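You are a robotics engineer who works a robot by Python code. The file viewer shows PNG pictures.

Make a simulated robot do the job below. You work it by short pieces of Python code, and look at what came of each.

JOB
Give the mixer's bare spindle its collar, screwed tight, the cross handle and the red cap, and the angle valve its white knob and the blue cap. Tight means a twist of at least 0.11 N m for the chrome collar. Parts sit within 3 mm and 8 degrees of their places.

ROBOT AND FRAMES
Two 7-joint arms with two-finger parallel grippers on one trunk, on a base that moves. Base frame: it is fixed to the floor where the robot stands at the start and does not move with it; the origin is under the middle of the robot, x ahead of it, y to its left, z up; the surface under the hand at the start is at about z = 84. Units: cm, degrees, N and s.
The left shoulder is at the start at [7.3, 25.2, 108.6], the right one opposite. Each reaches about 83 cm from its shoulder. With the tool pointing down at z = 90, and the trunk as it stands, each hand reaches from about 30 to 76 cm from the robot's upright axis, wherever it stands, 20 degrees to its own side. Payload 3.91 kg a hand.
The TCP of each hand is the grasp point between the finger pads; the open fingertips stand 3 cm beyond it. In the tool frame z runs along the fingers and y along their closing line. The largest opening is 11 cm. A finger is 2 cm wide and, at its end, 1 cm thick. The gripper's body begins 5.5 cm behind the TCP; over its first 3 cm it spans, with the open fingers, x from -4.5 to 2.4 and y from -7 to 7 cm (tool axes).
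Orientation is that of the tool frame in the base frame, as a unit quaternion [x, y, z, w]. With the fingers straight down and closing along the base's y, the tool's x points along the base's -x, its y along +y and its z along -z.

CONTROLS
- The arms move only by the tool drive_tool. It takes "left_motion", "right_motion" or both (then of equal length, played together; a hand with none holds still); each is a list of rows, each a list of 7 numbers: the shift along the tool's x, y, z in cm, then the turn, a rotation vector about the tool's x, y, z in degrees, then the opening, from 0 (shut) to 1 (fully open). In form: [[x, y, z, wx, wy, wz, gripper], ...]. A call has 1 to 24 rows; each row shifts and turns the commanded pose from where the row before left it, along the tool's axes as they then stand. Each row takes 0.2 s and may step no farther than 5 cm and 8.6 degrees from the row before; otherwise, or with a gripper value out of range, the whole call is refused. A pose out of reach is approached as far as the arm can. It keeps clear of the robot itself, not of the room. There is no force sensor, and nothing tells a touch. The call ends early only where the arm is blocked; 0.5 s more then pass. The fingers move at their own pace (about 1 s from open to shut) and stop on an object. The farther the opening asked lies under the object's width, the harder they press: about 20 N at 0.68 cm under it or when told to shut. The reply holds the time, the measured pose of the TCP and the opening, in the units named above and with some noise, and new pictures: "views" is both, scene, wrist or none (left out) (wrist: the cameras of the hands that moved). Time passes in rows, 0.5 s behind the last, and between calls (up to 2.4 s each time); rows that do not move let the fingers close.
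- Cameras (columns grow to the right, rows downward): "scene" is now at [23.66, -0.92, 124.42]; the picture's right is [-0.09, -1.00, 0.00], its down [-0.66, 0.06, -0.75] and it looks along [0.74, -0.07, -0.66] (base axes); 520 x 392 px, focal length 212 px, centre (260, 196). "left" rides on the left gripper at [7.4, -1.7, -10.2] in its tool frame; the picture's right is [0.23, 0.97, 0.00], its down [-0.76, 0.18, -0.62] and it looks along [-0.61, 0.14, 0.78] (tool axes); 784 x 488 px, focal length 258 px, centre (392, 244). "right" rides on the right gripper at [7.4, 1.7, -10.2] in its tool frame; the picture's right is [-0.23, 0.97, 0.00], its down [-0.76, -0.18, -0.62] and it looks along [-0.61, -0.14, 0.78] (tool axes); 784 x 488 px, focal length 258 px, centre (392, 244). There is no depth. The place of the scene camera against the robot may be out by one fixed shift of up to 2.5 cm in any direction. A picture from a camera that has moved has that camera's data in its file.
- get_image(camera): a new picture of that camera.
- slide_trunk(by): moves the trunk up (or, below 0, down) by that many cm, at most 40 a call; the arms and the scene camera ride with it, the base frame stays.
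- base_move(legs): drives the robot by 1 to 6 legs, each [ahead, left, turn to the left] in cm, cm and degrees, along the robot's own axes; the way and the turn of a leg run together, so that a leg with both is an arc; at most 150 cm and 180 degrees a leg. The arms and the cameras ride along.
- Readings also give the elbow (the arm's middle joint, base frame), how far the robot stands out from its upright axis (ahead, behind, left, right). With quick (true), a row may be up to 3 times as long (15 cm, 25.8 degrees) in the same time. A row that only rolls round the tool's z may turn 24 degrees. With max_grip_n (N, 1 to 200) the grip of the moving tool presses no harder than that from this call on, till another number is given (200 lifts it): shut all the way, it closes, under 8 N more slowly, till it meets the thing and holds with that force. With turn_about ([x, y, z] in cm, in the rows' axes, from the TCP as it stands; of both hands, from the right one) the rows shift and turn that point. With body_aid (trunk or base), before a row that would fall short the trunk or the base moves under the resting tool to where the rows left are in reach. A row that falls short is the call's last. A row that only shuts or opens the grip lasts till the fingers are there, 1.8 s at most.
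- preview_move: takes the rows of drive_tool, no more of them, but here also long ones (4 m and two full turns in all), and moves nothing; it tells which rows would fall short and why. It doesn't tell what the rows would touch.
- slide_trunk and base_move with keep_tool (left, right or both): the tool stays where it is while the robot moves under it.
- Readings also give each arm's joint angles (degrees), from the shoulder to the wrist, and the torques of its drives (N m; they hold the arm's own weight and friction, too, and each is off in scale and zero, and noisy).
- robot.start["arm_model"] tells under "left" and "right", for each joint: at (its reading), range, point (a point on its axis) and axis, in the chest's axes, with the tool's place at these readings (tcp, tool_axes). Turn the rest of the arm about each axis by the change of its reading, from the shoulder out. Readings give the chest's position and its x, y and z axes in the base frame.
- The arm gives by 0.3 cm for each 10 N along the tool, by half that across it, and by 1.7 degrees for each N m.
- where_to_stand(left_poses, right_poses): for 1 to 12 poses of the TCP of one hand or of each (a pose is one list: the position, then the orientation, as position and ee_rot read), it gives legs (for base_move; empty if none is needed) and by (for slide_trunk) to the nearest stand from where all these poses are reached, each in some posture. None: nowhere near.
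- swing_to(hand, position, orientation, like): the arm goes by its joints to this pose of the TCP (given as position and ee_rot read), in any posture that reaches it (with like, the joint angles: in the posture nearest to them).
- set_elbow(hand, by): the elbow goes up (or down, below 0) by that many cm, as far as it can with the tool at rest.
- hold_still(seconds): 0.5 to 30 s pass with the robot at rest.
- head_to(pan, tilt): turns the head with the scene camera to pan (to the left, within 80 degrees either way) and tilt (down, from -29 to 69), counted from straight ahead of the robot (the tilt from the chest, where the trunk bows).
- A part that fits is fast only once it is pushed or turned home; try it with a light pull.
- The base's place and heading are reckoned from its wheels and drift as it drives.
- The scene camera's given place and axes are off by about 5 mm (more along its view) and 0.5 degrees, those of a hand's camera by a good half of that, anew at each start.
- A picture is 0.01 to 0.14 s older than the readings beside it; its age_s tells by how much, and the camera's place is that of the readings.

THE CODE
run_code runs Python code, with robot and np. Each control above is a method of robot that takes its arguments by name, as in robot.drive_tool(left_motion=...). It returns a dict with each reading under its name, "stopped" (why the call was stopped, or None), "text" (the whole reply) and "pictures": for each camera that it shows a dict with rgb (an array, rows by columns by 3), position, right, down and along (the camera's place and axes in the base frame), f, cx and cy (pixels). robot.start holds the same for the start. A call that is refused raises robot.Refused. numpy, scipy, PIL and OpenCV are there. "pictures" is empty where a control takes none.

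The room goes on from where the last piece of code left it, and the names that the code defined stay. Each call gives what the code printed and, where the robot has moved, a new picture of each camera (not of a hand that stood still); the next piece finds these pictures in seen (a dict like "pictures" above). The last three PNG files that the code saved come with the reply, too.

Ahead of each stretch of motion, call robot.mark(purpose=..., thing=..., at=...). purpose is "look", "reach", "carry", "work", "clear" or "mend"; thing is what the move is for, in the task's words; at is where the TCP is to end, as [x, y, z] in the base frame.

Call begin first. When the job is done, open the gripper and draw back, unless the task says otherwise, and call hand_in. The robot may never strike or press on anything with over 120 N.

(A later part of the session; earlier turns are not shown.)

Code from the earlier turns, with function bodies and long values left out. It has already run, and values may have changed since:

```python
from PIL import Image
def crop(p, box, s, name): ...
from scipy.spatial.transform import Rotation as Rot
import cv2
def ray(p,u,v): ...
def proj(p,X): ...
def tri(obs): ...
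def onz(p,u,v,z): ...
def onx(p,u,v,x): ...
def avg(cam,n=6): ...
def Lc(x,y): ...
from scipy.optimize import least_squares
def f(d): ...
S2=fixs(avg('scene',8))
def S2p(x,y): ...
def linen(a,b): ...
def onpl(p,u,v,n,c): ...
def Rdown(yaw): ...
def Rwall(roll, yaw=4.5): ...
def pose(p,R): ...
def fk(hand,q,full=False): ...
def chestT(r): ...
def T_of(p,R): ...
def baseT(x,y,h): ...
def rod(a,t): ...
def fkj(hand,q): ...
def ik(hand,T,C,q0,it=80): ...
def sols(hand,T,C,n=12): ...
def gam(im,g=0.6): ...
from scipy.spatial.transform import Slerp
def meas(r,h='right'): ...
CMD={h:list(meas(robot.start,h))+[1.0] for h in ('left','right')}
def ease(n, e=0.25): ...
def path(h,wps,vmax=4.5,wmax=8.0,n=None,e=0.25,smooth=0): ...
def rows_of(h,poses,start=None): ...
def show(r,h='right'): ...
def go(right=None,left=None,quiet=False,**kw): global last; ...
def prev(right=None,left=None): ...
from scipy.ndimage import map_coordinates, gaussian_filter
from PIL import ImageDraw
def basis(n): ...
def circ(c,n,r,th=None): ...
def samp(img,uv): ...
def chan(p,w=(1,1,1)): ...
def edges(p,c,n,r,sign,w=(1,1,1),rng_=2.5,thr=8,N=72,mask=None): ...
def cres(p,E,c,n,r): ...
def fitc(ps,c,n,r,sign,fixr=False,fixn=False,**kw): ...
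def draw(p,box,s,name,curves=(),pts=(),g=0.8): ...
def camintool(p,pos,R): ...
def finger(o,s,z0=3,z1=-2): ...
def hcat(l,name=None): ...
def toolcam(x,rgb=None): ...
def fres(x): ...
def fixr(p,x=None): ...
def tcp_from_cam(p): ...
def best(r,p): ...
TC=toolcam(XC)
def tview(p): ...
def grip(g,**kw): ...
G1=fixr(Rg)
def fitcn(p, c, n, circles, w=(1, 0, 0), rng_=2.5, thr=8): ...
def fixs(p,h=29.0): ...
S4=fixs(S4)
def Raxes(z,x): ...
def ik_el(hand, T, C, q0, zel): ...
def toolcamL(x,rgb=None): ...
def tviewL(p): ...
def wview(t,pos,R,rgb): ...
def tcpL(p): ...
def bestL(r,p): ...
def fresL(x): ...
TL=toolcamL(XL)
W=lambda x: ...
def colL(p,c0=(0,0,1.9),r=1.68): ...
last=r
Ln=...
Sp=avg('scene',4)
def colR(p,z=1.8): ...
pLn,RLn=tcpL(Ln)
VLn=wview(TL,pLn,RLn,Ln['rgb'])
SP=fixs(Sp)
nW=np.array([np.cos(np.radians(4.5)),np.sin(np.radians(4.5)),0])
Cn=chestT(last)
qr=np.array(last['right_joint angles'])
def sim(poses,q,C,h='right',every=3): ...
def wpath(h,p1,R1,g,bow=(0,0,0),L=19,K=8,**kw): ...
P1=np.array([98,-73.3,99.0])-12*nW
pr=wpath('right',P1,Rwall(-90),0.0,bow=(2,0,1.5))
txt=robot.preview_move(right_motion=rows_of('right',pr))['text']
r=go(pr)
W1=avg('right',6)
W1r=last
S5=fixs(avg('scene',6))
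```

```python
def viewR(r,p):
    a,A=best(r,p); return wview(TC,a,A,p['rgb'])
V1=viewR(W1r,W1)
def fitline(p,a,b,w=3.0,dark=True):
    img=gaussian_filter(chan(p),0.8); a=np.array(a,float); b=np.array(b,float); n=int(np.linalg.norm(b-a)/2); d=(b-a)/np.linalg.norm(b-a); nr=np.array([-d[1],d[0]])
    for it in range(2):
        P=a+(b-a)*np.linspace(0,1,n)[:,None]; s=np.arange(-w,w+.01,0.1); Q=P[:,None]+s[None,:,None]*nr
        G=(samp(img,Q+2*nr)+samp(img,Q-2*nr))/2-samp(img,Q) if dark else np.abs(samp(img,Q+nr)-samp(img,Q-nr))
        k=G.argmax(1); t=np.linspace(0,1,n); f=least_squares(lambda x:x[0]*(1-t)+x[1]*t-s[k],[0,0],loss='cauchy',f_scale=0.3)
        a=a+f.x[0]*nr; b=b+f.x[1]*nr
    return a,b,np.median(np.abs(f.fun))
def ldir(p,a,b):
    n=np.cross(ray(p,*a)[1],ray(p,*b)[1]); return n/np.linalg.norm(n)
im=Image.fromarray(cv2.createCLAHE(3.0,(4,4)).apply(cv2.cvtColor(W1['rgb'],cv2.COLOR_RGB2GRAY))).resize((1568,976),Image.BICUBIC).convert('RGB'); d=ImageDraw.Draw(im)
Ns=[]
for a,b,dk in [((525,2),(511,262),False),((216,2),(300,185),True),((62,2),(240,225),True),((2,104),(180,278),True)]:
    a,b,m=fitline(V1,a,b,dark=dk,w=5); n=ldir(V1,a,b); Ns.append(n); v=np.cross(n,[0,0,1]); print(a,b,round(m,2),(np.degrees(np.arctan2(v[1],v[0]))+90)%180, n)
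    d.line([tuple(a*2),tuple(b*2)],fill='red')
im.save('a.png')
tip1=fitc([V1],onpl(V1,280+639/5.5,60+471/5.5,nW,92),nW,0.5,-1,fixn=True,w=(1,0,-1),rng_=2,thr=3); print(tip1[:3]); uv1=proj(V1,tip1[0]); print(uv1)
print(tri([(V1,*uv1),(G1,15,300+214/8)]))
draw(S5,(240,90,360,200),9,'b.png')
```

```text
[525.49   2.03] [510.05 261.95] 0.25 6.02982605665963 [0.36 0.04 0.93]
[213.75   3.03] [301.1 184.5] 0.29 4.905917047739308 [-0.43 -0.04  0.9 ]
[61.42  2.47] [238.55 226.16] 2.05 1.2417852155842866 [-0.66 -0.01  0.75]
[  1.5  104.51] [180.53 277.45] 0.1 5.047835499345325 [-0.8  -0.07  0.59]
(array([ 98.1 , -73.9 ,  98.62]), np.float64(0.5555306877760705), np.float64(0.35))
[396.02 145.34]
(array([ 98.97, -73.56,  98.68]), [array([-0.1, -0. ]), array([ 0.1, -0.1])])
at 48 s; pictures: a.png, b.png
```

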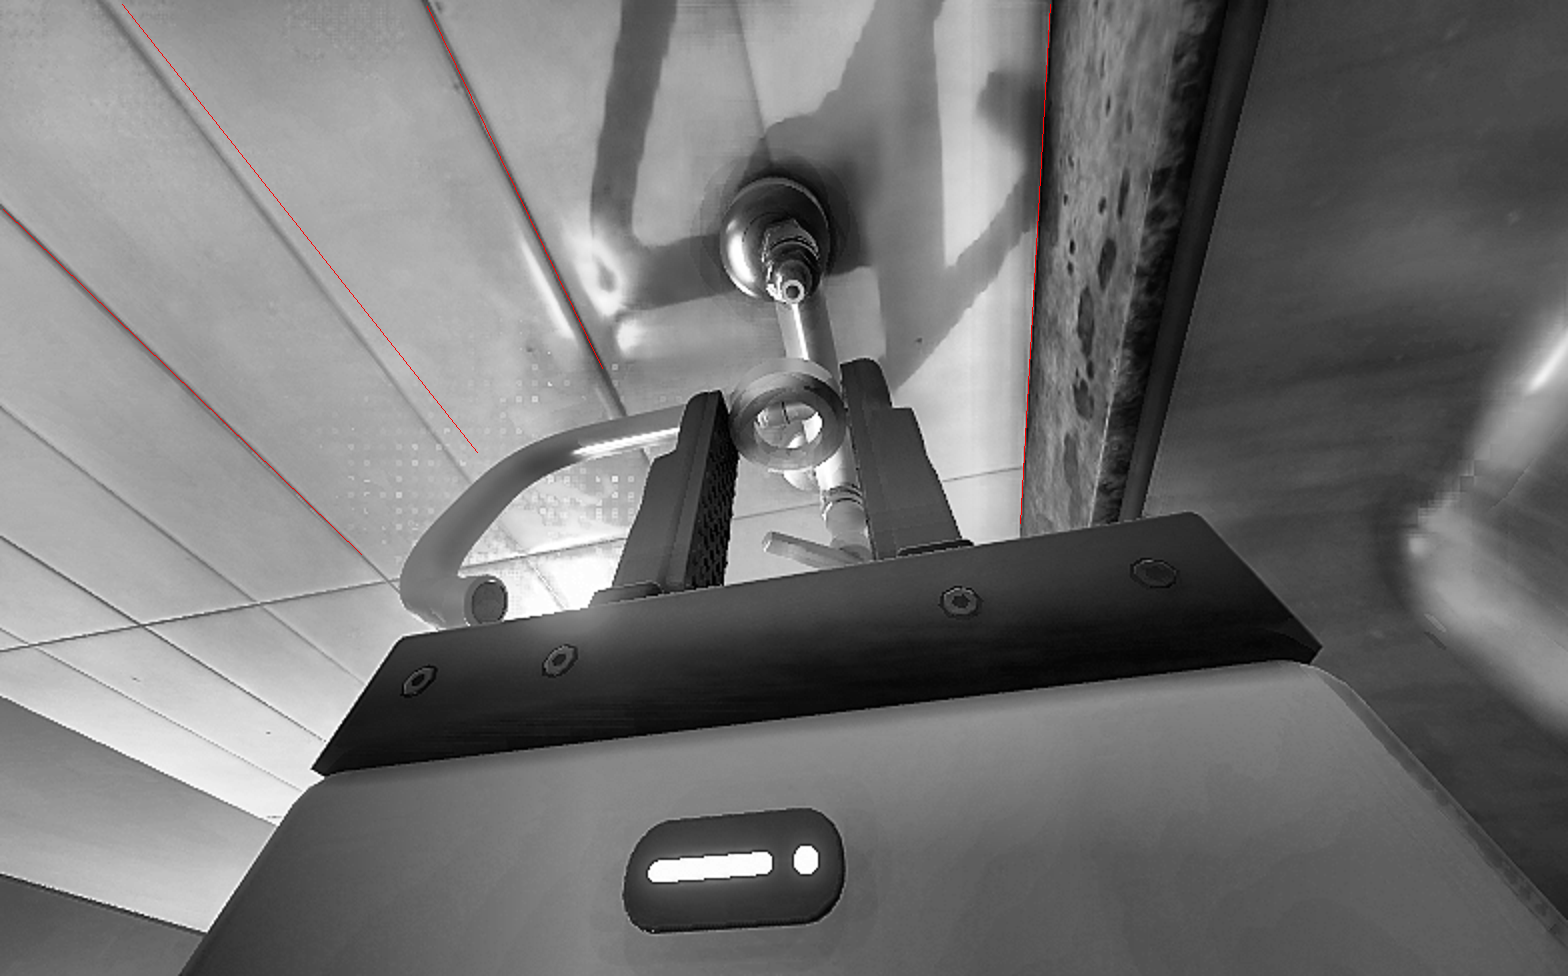

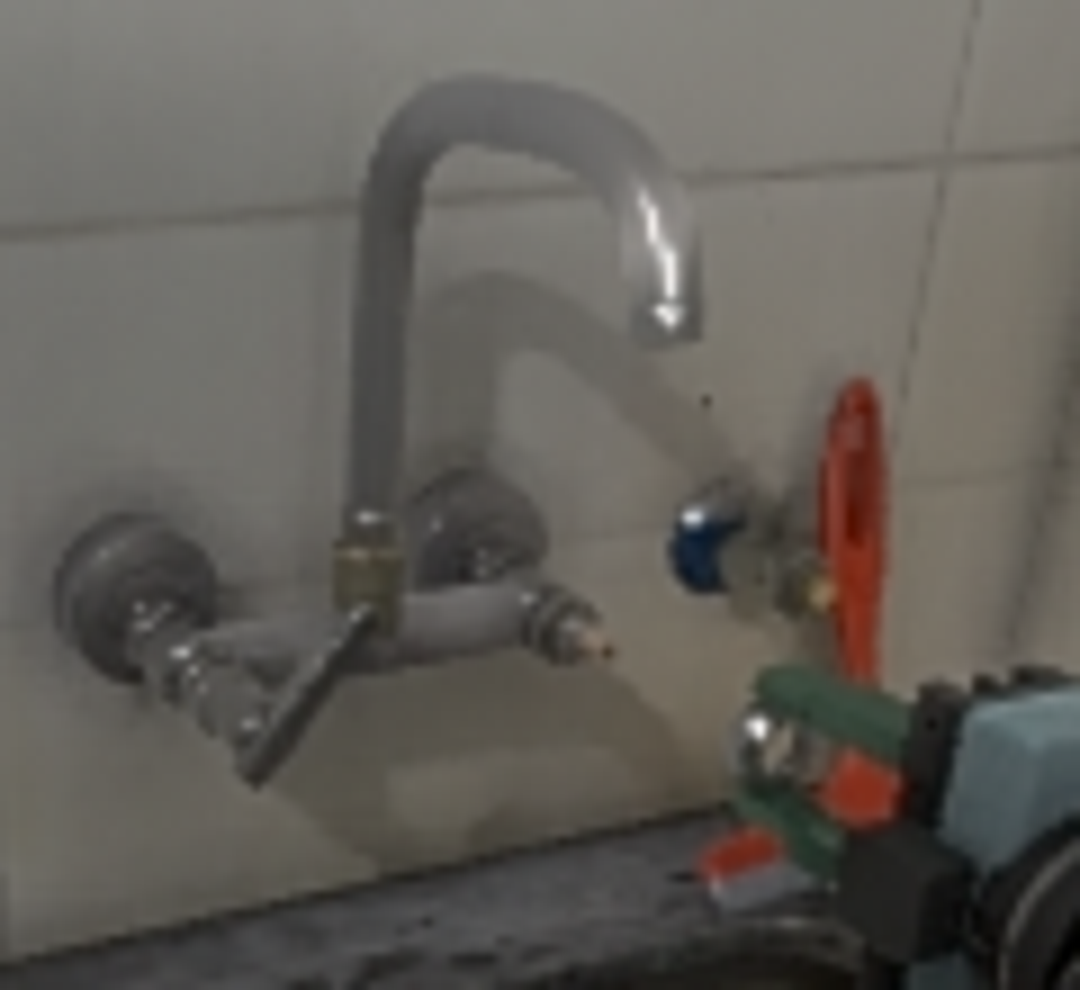

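```python
v=np.cross(Ns[0],Ns[3]); v/=np.linalg.norm(v); print(v,np.degrees(np.arctan2(v[1],v[0]))%180-90)
YW=5.3; nW=np.array([np.cos(np.radians(YW)),np.sin(np.radians(YW)),0])
TIP=np.array([98.97,-73.56,98.68])
pr=path('right',[(TIP-6.0*nW,Rwall(-125,YW),0)],vmax=2.0)
txt=robot.preview_move(right_motion=rows_of('right',pr))['text']; print(len(pr),txt)
if 'short' not in txt:
    r=go(pr); print(r['text'].split('right_elbow')[1].split('trunk')[0])
    W2=avg('right',6); W2r=last; V2=viewR(W2r,W2)
    draw(V2,(320,100,470,250),8,'a.png',[circ(TIP,nW,0.56)])
```

```text
[ 0.09 -1.    0.01] 5.265177449215841
6 every row is in reach
t 49.6 stop None right [ 92.95 -74.14  98.87] err [-0.05 -0.03  0.19] rot err [-0.03  0.12  0.05] open 3.28
  q [64.4, 100.5, -59.0, 100.8, 141.9, 36.0, -166.4] tau [4.53, 14.17, 8.91, -0.55, -0.33, 0.59, -0.06] elbow [48.68, -87.98, 112.03] chest [19.54, -36.94, 109.31]
: [48.68, -87.98, 112.03]
right joints allow a turn about the tool's z of: [360.0, -10.0]
at 50 s; pictures: scene, right, a.png
```

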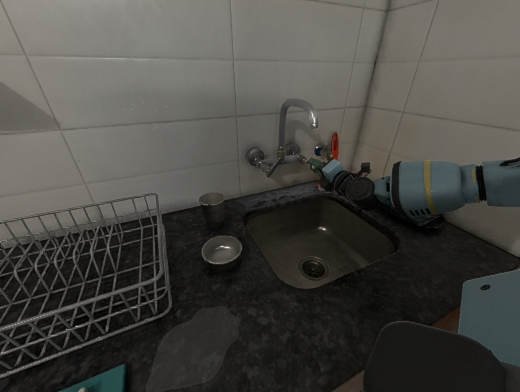

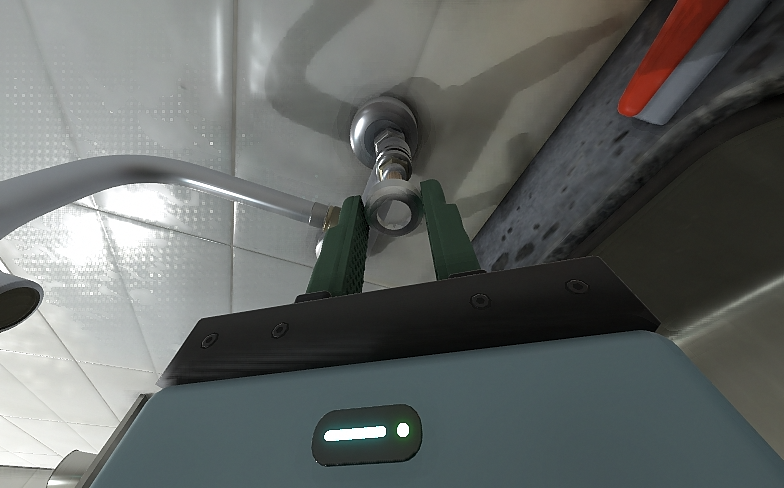

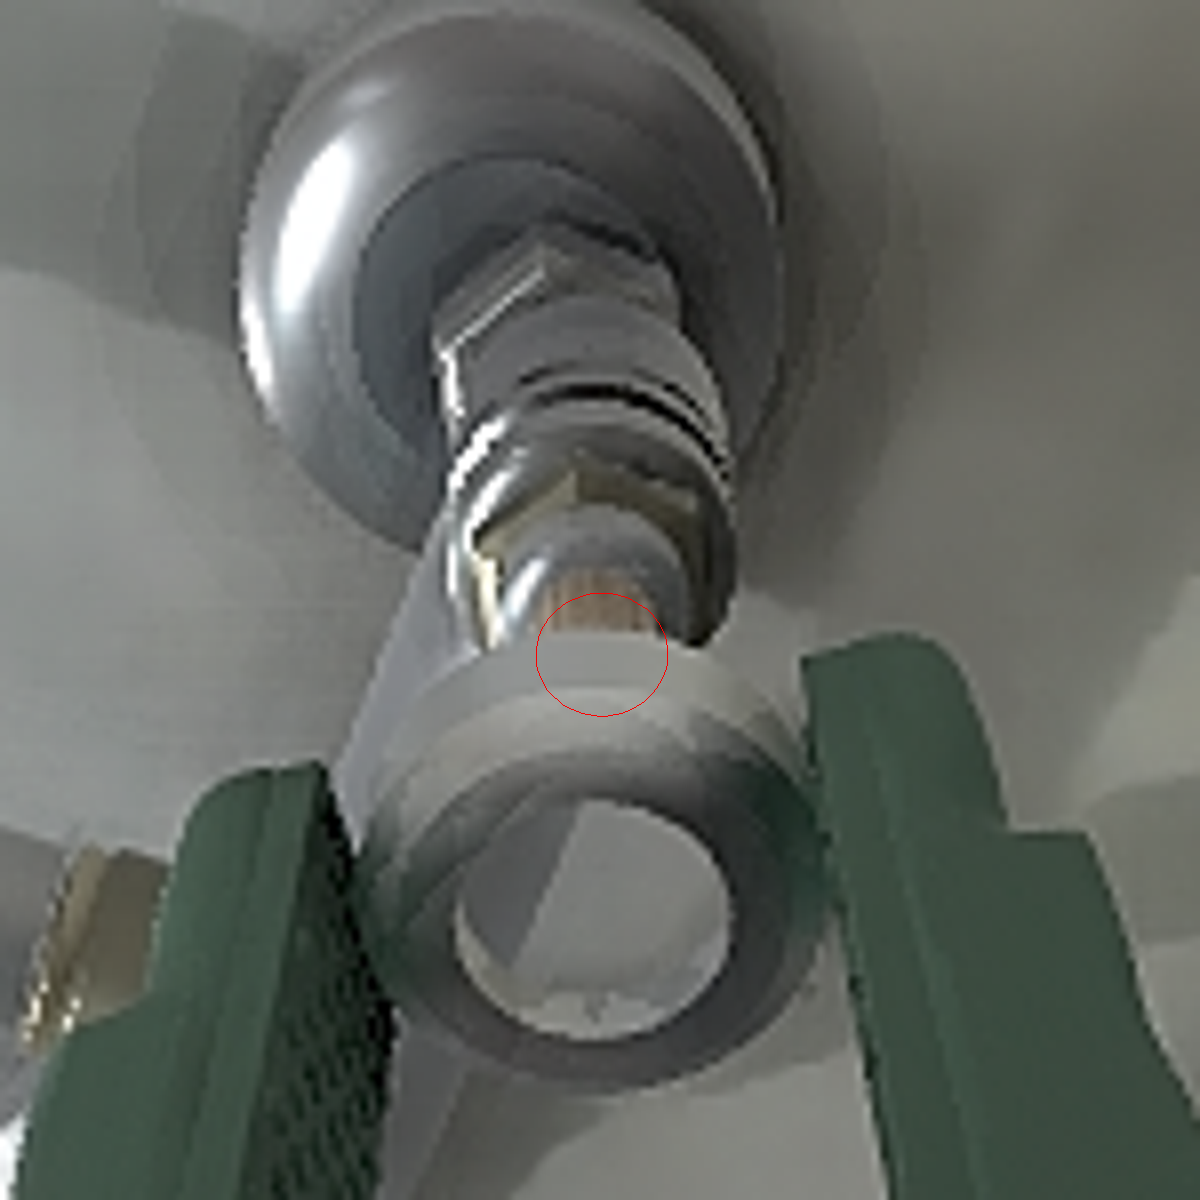

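```python
S6=fixs(avg('scene',8))
hcat([draw(V1,(365,105,425,165),12,None,g=0.9),draw(V2,(365,130,425,190),12,None,g=0.9)],'a.png')
draw(S6,(280,135,345,185),18,'b.png')
draw(G1,(0,310,60,370),16,'c.png',[circ(TIP,nW,0.56)])
f1=fitc([V1,V2],TIP+10*nW+[0,0,0.8],nW,3.2,0,rng_=6,thr=6); print('flange',f1[:3])
```

```text
flange (array([109.34, -72.65,  99.41]), np.float64(3.0821599924314413), np.float64(1.95))
at 50 s; pictures: a.png, b.png, c.png
```

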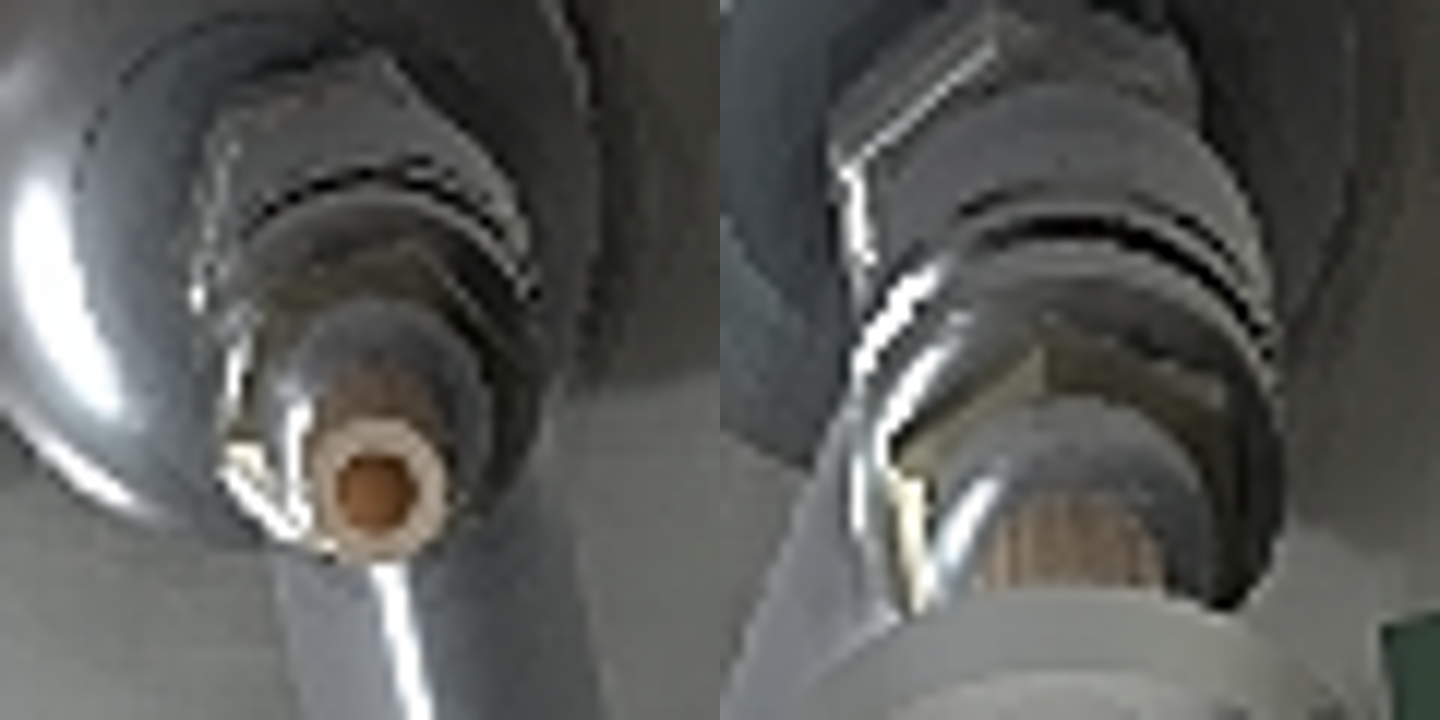

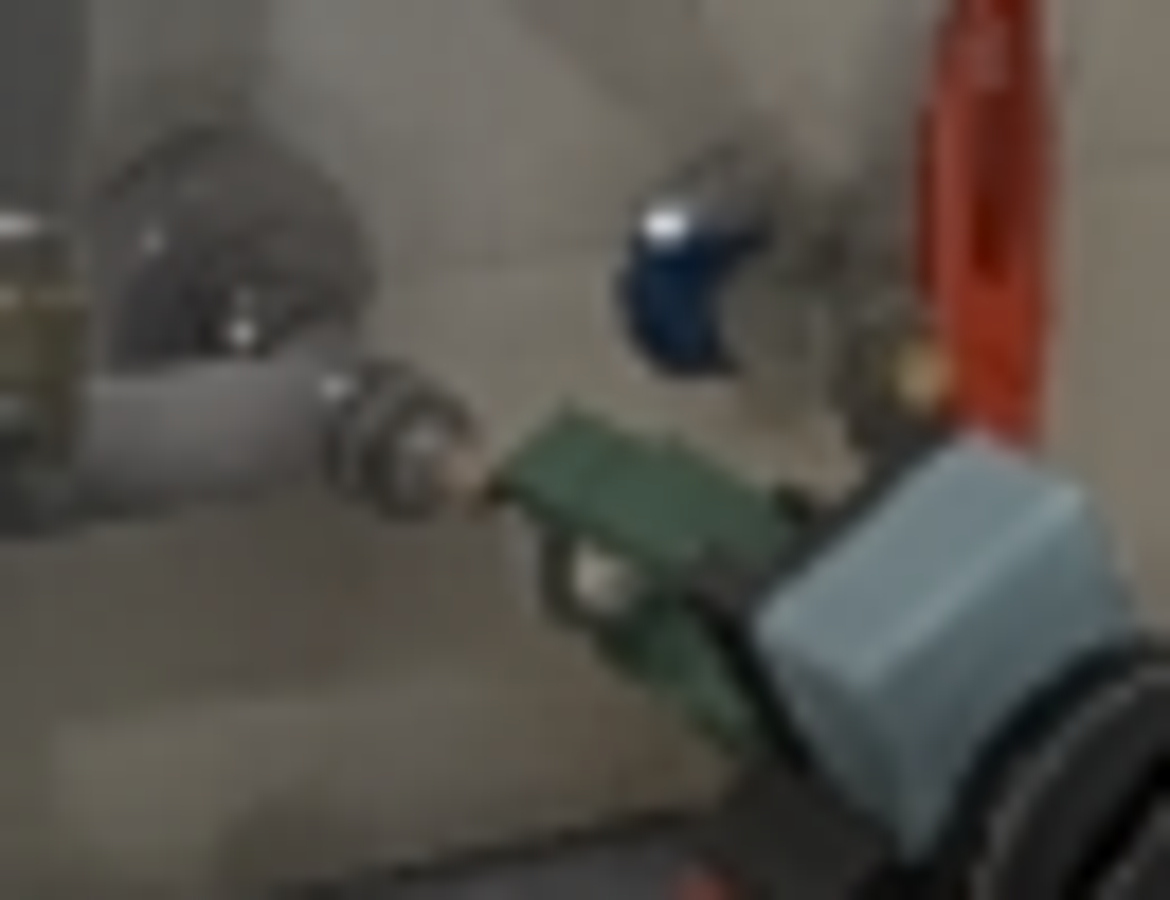

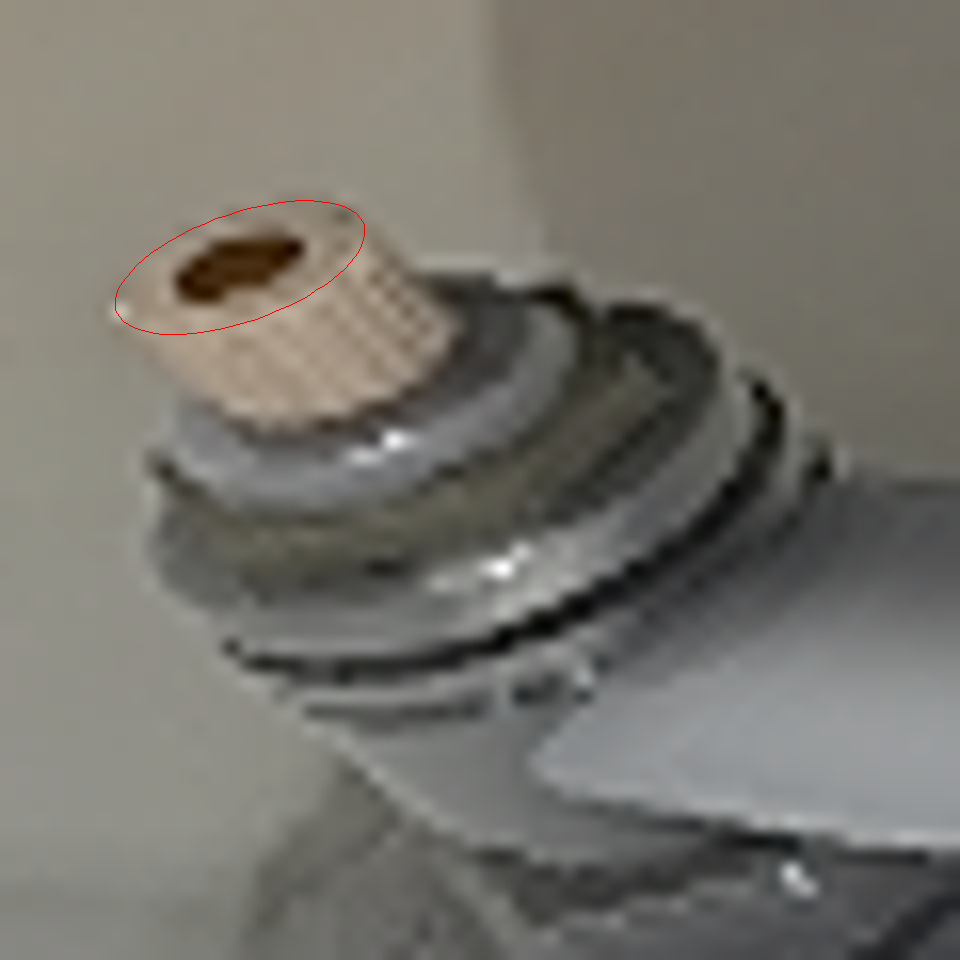

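```python
def cp(box,s,l,xo=0): return np.array([[box[0]+(x-xo)/s,box[1]+y/s] for x,y in l])
O={'V1':{'tip':[(378,418),(447,490),(378,562),(310,490)],'hole':[(378,453),(417,491),(378,530),(339,491)],'base':[(378,368),(325,398),(430,395)],'gland':[(380,298),(290,340),(465,340),(490,400)],'g1':[(250,225),(300,192),(370,180),(440,192),(500,230)],'g2':[(420,160),(470,180),(510,210)]},
'V2':{'base':[(1075,497),(1012,522),(1140,522)],'gland':[(1075,398),(980,430),(1160,425),(1205,490)],'g1':[(985,238),(1070,226),(1150,240),(1220,290),(1262,345)],'g2':[(965,210),(1050,188),(1160,200),(1220,240)]},
'G1':{'hole':[(175,290),(305,245),(235,240),(245,295)],'base':[(215,405),(290,430),(380,400),(455,330)],'gland':[(175,450),(240,505),(330,510),(450,470),(560,390),(580,340)],'g1':[(235,652),(330,675),(450,660),(560,612),(680,545),(770,440)],'g2':[(320,712),(430,715),(560,690),(750,560),(825,460)]}}
OB={'V1':(V1,{k:cp((365,105),12,l) for k,l in O['V1'].items()},0.8),'V2':(V2,{k:cp((365,130),12,l,720) for k,l in O['V2'].items()},0.8),'G1':(G1,{k:cp((0,310),16,l) for k,l in O['G1'].items()},4.0)}
names=['tip','hole','base','gland','g1','g2']; d0=np.array([0,0,1,1.8,3.3,3.9]); r0=np.array([.56,.3,.56,.9,1.35,1.35])
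def axn(y,p): return np.array([np.cos(np.radians(y))*np.cos(np.radians(p)),np.sin(np.radians(y))*np.cos(np.radians(p)),np.sin(np.radians(p))])
def res(x,sa=0.3):
    n=axn(x[3],x[4]); d=np.r_[0,0,x[5:9]]; rr=x[9:15]; out=[[(x[3]-5.3)/sa,x[4]/sa,(rr[0]-rr[2])/0.02]]
    for j,(k,(V,ob,sg)) in enumerate(OB.items()):
        off=x[15+2*j:17+2*j]; out.append(off/sg)
        for nm,E in ob.items():
            i=names.index(nm); out.append(cres(V,E+off,x[:3]+d[i]*n,n,rr[i])/0.4)
    return np.concatenate(out)
x0=np.r_[TIP,5.3,0,d0[2:],r0,np.zeros(2*len(OB))]
for sa in (10,0.3):
    s=least_squares(res,x0,args=(sa,),loss='soft_l1'); print(s.x[:5],'d',s.x[5:9],'r',s.x[9:15],'off',s.x[15:],np.abs(s.fun).mean())
cov=np.linalg.inv(s.jac.T@s.jac); print(np.sqrt(np.diag(cov))[:5])
xs=s.x; pR,RR=best(W2r,W2); print('tip in tool',RR.inv().apply(xs[:3]-pR),'cmd',CMD['right'][0],'best',pR)
n=axn(xs[3],xs[4]); cs=[circ(xs[:3]+d*n,n,r_) for d,r_ in zip(np.r_[0,0,xs[5:9]],xs[9:15])]
hcat([draw(V1,(365,105,425,165),12,None,cs),draw(V2,(365,130,425,190),12,None,cs)],'a.png')
print('scene check',proj(S6,xs[:3]),(240+608/9,90+651/9), proj(S5,best(W1r,W1)[0]+1.8*nW),(240+785/9,90+757/9))
```

```text
[ 98.66 -73.45  98.66   5.69   0.13] d [1.27 1.84 3.28 3.83] r [0.52 0.29 0.54 0.91 1.44 1.52] off [-0.05  1.88  0.37 -0.67  0.21 -1.42] 0.5086196799063472
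[ 98.68 -73.44  98.66   5.39   0.01] d [1.26 1.84 3.31 3.88] r [0.52 0.29 0.54 0.91 1.42 1.5 ] off [-0.09  1.85  0.37 -0.77  0.23 -1.34] 0.5233328996610171
[0.27 0.13 0.05 0.27 0.25]
tip in tool [-0.19  0.06  5.73] cmd [ 93.   -74.11  98.68] best [ 92.98 -74.08  98.82]
scene check [303.39 161.8 ] (307.55555555555554, 162.33333333333331) [323.31 172.43] (327.22222222222223, 174.11111111111111)
at 50 s; pictures: a.png
```

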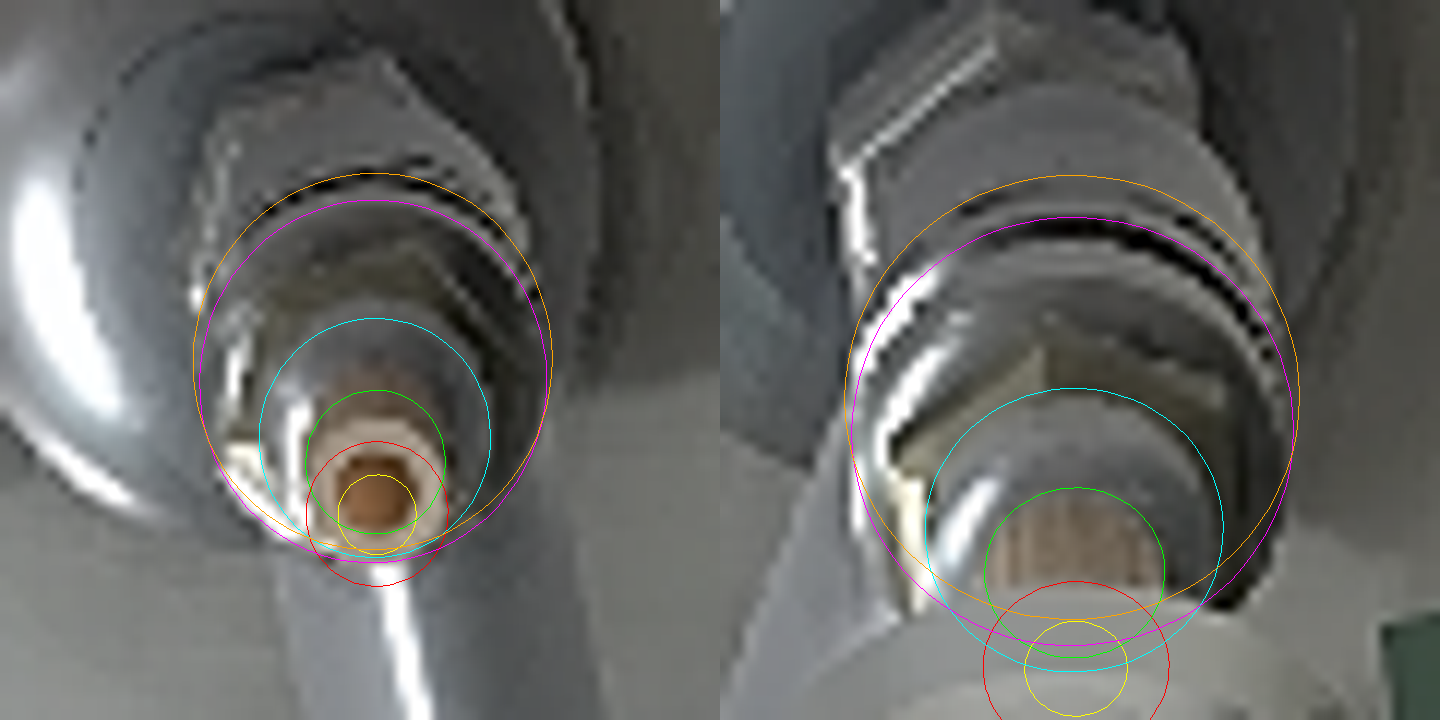

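```python
print('V1 readings',meas(W1r)[0],tcp_from_cam(W1)[0],(chestT(W1r)@np.r_[fkj('right',W1r['right_joint angles'])[0],1])[:3],'cmd',P1)
print('V2 readings',meas(W2r)[0],tcp_from_cam(W2)[0],(chestT(W2r)@np.r_[fkj('right',W2r['right_joint angles'])[0],1])[:3],'cmd',CMD['right'][0])
p,R,g=CMD['right']; p1=p+R.apply([-0.2,0,0])
pr=path('right',[(p1+1.5*nW,Rwall(-123,YW),0),(p1+3.9*nW,Rwall(-121,YW),0)],vmax=1.0)
txt=robot.preview_move(right_motion=rows_of('right',pr))['text']; print(len(pr),txt)
if 'short' not in txt:
    r=go(pr); W3=avg('right',6); W3r=last; t=tview(W3)
    print(colR(W3))
    draw(t,(350,150,440,250),12,'a.png',[circ([-0.04,0.04,1.8],[0,0,1],0.93),circ([-0.04,0.04,1.83],[0,0,1],0.53)])
```

```text
V1 readings [ 85.94 -74.52  98.91] [ 85.89 -74.43  99.07] [ 85.86 -74.33  98.92] cmd [ 86.04 -74.24  99.  ]
V2 readings [ 92.95 -74.14  98.87] [ 93.   -74.02  98.77] [ 92.91 -74.14  98.81] cmd [ 93.   -74.11  98.68]
5 every row is in reach
t 50.9 stop None right [ 96.88 -73.5   98.6 ] err [0.02 0.09 0.03] rot err [-0.02 -0.06 -0.02] open 3.28
  q [65.5, 92.8, -54.0, 92.0, 143.9, 29.9, -169.0] tau [7.0, 15.08, 8.85, 0.04, -0.45, 0.68, 0.01] elbow [51.14, -86.49, 108.51] chest [19.56, -36.94, 109.31]
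(array([0.02, 0.09, 1.8 ]), np.float64(0.876), np.float64(0.37), array([-0.05,  0.04,  2.07]), np.float64(1.651), np.float64(0.3))
at 51 s; pictures: scene, right, a.png
```

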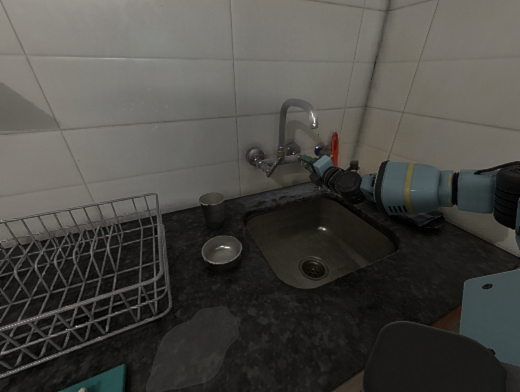

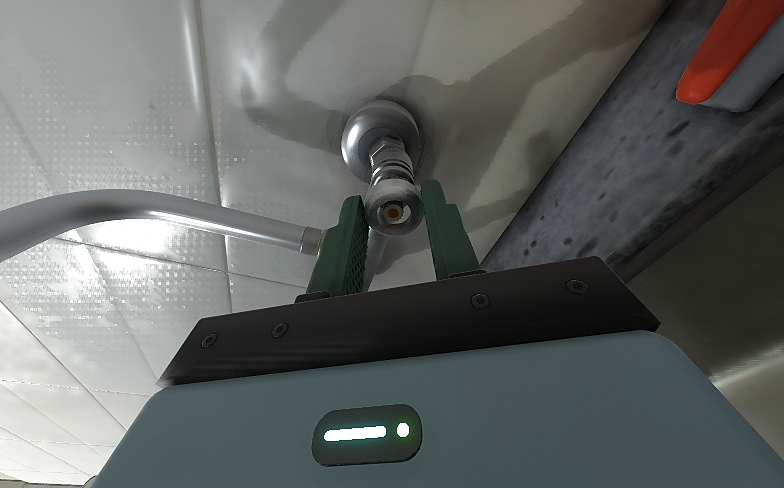

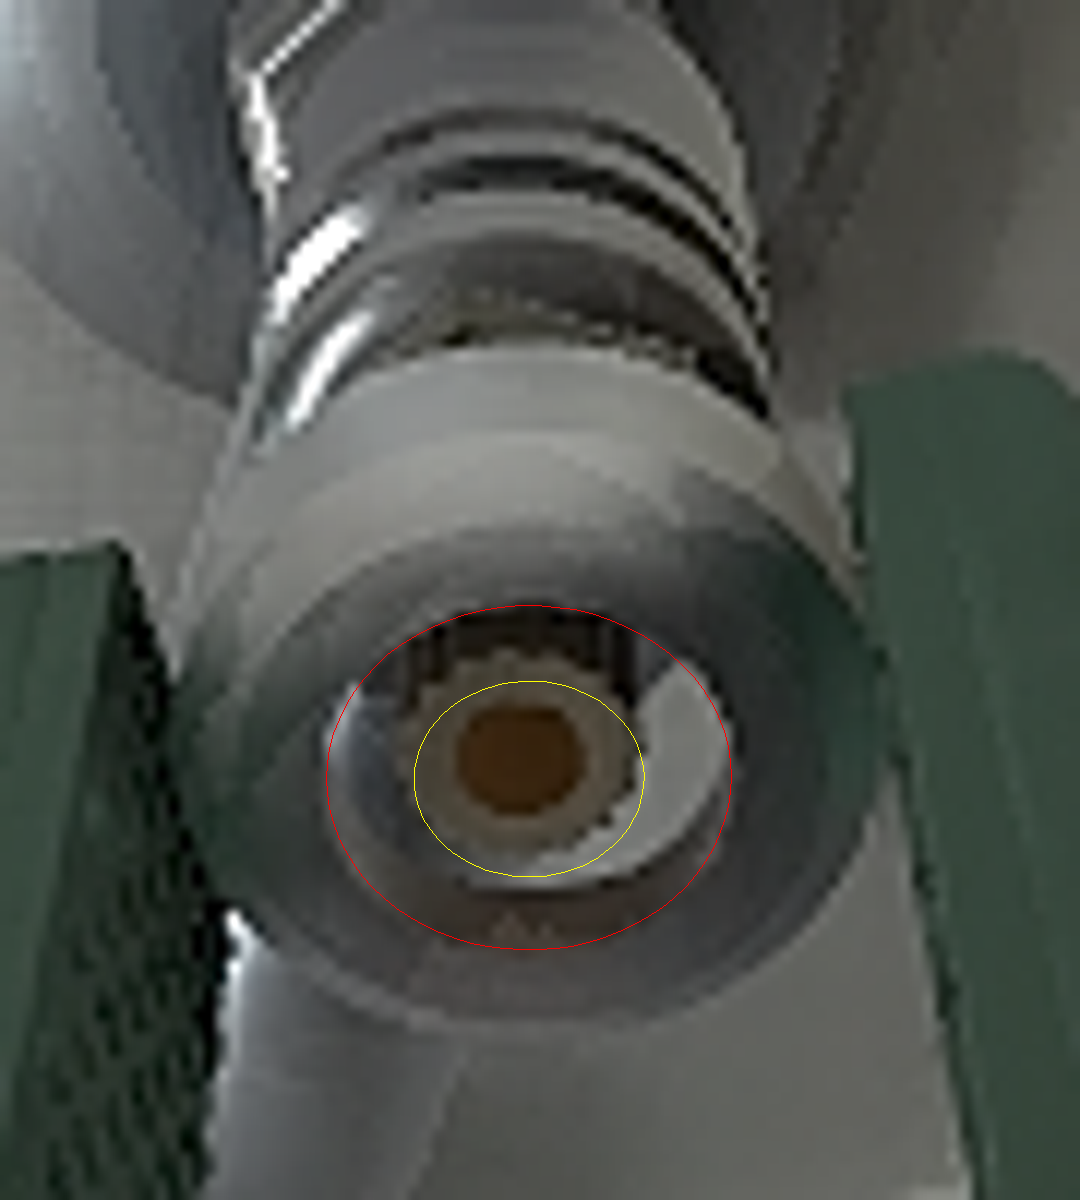

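```python
def best(r,p):
    a,A=meas(r); b,B=tcp_from_cam(p); C=chestT(r); f,F,_,_=fkj('right',r['right_joint angles']); f=(C@np.r_[f,1])[:3]
    return (a+b+f+[0.04,0,0])/3,Rot.concatenate([A,B]).mean()
V1=viewR(W1r,W1); V2=viewR(W2r,W2); V3=viewR(W3r,W3)
O3={'hole':[(455,758),(585,758),(520,701),(520,817)],'tip':[(520,650),(400,750),(643,750),(520,858)],'g1':[(430,185),(520,170),(620,190),(700,245),(760,335)],'g2':[(380,150),(520,117),(620,138),(700,205),(755,300)]}
OB={'V1':(V1,OB['V1'][1],0.8),'V2':(V2,OB['V2'][1],0.9),'G1':OB['G1'],'V3':(V3,{k:cp((350,150),12,l) for k,l in O3.items()},1.1)}
s=least_squares(res,np.r_[xs[:15],np.zeros(8)],loss='soft_l1'); print(s.x[:5],'d',s.x[5:9],'r',s.x[9:15],'off',s.x[15:],np.abs(s.fun).mean())
cov=np.linalg.inv(s.jac.T@s.jac); print(np.sqrt(np.diag(cov))[:5])
xs=s.x; pR,RR=best(W3r,W3); tt=RR.inv().apply(xs[:3]-pR); print('tip in tool',tt,'by the picture at that depth',onz(tview(W3),350+520/12,150+758/12,tt[2]),'cmd',CMD['right'][0],'best',pR)
t=tview(W3)
c_,n_,m,Es=fitcn(t,[-0.04,0.04,1.8],[0,0,1],[(0,0.93,0,None),(0.27,1.65,0,None),(1.2,1.65,0,lambda E,th:E[:,1]<187)],w=(1,1,1),rng_=1.2,thr=3); print('collar',c_,np.degrees(n_[:2]),m)
draw(t,(350,150,440,250),12,'a.png',[circ(c_,n_,0.93),circ(c_+.27*n_,n_,1.65),circ(c_+1.2*n_,n_,1.65)],Es)
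```

```text
[ 98.57 -73.51  98.59   5.42   0.25] d [1.26 1.86 3.35 3.98] r [0.54 0.29 0.54 0.9  1.41 1.45] off [ 0.1   0.97  1.29 -0.33 -0.2  -2.36  0.05 -0.54] 0.5841663239579417
[0.16 0.11 0.05 0.26 0.27]
tip in tool [0.21 0.05 1.68] by the picture at that depth [0.18 0.05 1.68] cmd [ 96.86 -73.59  98.57] best [ 96.88 -73.46  98.52]
collar [-0.03  0.04  1.77] [-0.79 -0.97] 0.2098562721987783
at 51 s; pictures: a.png
```

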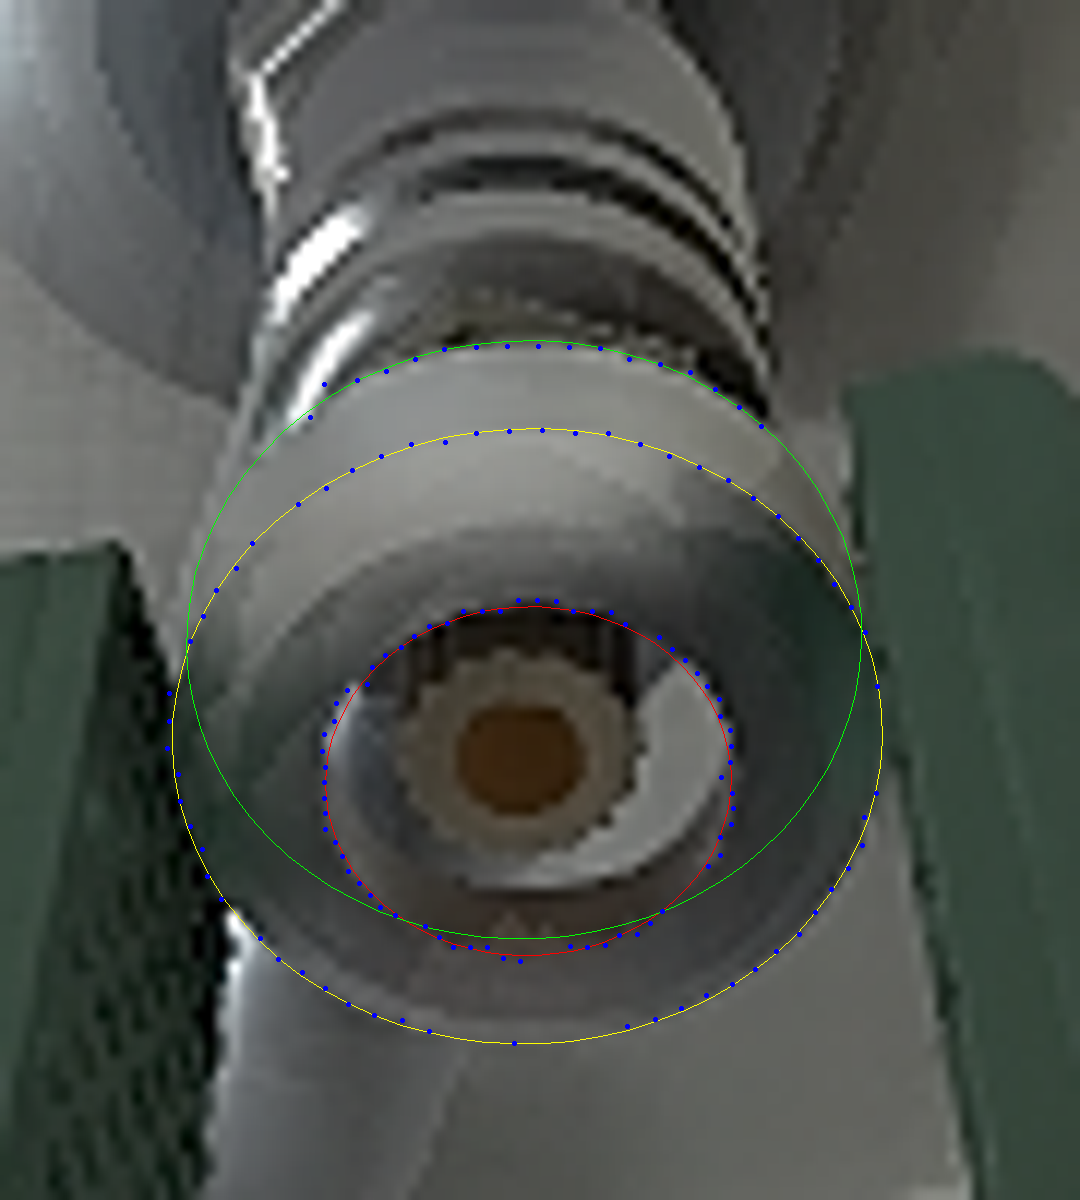

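```python
def tipuv(p,guess,r=0.29,sign=+1,w=(0,0.5,1),thr=3,rng_=4):
    t=tview(p); c,rr,m,Es=fitc([t],guess,[0,0,1],r,sign,fixn=True,w=w,rng_=rng_,thr=thr); return c,rr,m,proj(t,c)
def step(dz=0,dx=0,dy=0,roll=0,n=None,g=None,vmax=0.6,**kw):
    p,R,g0=CMD['right']; return go(path('right',[(p+R.apply([dx,dy,dz]),R*Rot.from_euler('z',roll,degrees=True),g0 if g is None else g)],vmax=vmax,wmax=20,n=n),**kw)
def wrench(r):
    C=chestT(r); p,Rt,J,Pp=fkj('right',r['right_joint angles']); return J,C
print(tipuv(W3,[0.18,0.05,1.68]))
p,R,g=CMD['right']; p1=p+R.apply([0.16,0,0])
r=go(path('right',[(p1+0.25*nW,Rwall(-119,YW),0),(p1+0.9*nW,Rwall(-117,YW),0)],vmax=0.4))
W4=avg('right',6); W4r=last; pR,RR=best(W4r,W4); tt=RR.inv().apply(xs[:3]-pR); print('pred',tt,'best',pR,'cmd',CMD['right'][0])
print(tipuv(W4,[0,0.05,tt[2]]))
def colfit(p,z=1.77):
    c_,n_,m,Es=fitcn(tview(p),[-0.03,0.04,z],[0,0,1],[(0.27,1.65,0,None),(0,1.33,0,lambda E,th:E[:,1]<205),(1.2,1.65,0,lambda E,th:E[:,1]<187)],w=(1,1,1),rng_=1.5,thr=3); return c_,np.degrees(n_[:2]),round(m,2)
print(colfit(W3),colfit(W4))
CC=[circ([-0.03,0.04,1.77],[0,0,1],0.93),circ([-0.03,0.04,2.04],[0,0,1],1.65),circ([-0.03,0.04,2.97],[0,0,1],1.65)]
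draw(tview(W4),(350,160,440,250),12,'a.png',CC+[circ([-0.03,0.04,tt[2]],[0,0,1],0.29)])
```

```text
(array([0.09, 0.16, 1.68]), np.float64(0.392644892036901), np.float64(0.75), array([395.82, 214.22]))
t 51.9 stop None right [ 97.78 -73.62  98.58] err [ 0.01  0.02 -0.07] rot err [-0.21 -0.23  0.1 ] open 3.28
  q [66.1, 91.4, -53.1, 89.7, 144.3, 28.0, -166.4] tau [8.14, 15.45, 9.99, 0.21, -0.34, 0.83, -0.02] elbow [51.48, -86.07, 107.97] chest [19.54, -36.95, 109.31]
pred [-0.04  0.02  0.89] best [ 97.69 -73.62  98.63] cmd [ 97.77 -73.64  98.65]
(array([-0.14,  0.03,  0.89]), np.float64(0.30001088952837573), np.float64(0.11), array([394.45, 226.39]))
(array([-0.04,  0.03,  1.78]), array([-0.57, -0.59]), np.float64(0.15)) (array([-0.03,  0.04,  1.77]), array([-0.28, -0.55]), np.float64(0.2))
at 52 s; pictures: scene, right, a.png
```

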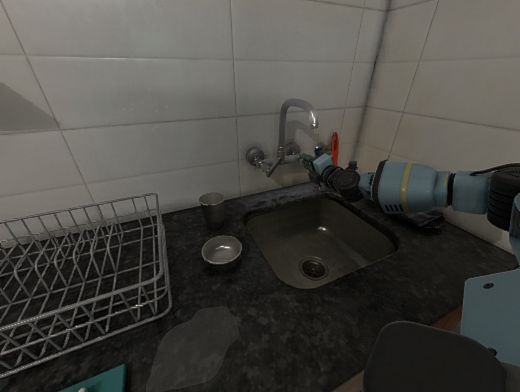

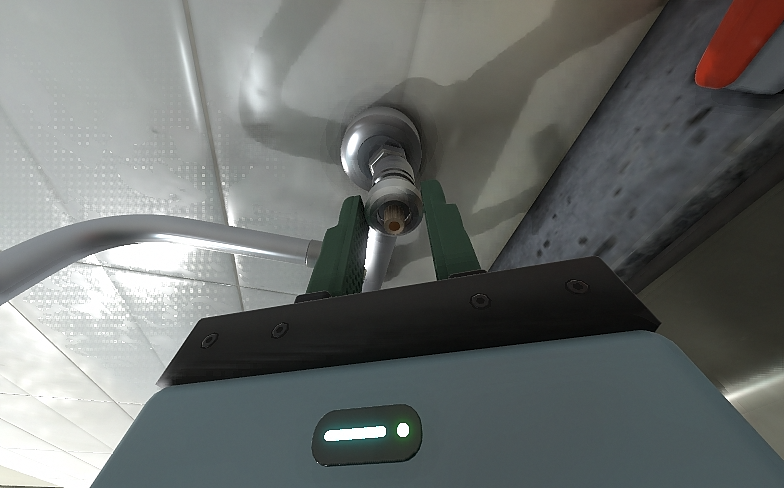

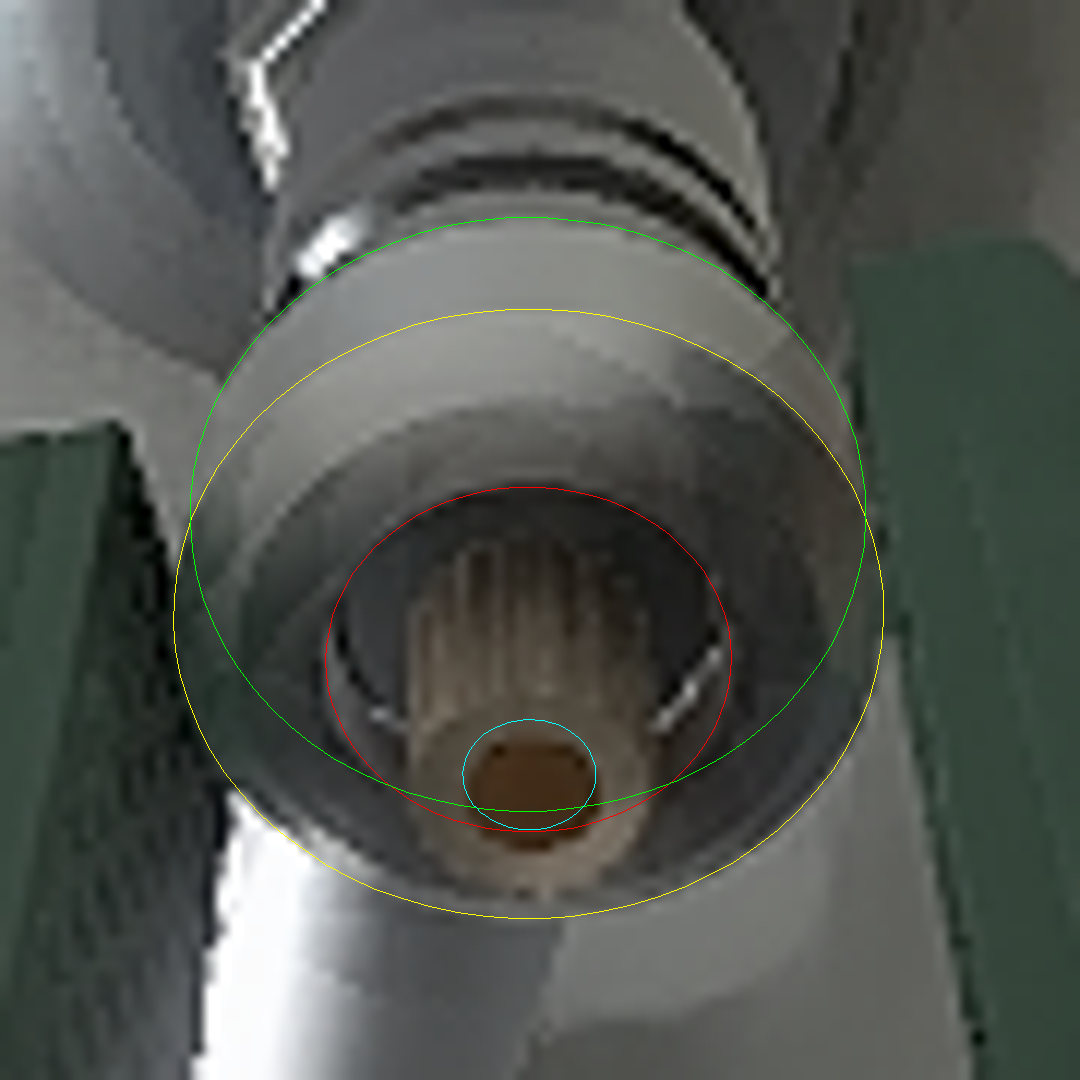

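```python
def state(tag,n=4,show_=True):
    p=avg('right',n); pR,RR=best(last,p); tt=RR.inv().apply(xs[:3]-pR)
    c,rr,m,uv=tipuv(p,[-0.05,0.04,tt[2]-0.15],rng_=5)
    cf=colfit(p)
    # depth of the tip if it lies on the collar's axis
    o,d=ray(TC,*uv); zz=(o+d*(cf[0][0]-o[0])/d[0])
    print(tag,'tcp along',round(float((pR-xs[:3])@nW),2),'cmd along',round(float((CMD['right'][0]-xs[:3])@nW),2),'tip uv',uv,round(rr,2),m,'tip on axis',zz,'collar',cf)
    return p
robot.mark(purpose='work',thing='screw the chrome collar onto the mixer spindle',at=[98.5,-73.5,98.6])
state('before')
r=step(dz=0.6,dx=-0.04,vmax=0.3); W5=state('pushed')
draw(tview(W5),(350,160,440,250),12,'a.png',CC)
```

```text
before tcp along -0.89 cmd along -0.81 tip uv [394.43 226.37] 0.3 0.11 tip on axis [-0.03  0.06  0.72] collar (array([-0.03,  0.04,  1.77]), array([-0.32, -0.59]), np.float64(0.2))
t 52.9 stop None right [ 98.15 -73.6   98.72] err [-0.22 -0.05  0.09] rot err [-0.21 -0.23  0.1 ] open 3.3
  q [66.4, 90.5, -52.6, 88.6, 144.5, 27.3, -167.2] tau [8.66, 14.32, 10.48, -0.47, -0.5, 0.62, -0.06] elbow [51.56, -86.18, 107.66] chest [19.5, -36.95, 109.31]
pushed tcp along -0.45 cmd along -0.21 tip uv [394.32 230.15] 0.3 0.21 tip on axis [0.2  0.1  0.06] collar (array([0.2 , 0.07, 1.27]), array([-1.48,  2.33]), np.float64(0.41))
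at 53 s; pictures: scene, right, a.png
```

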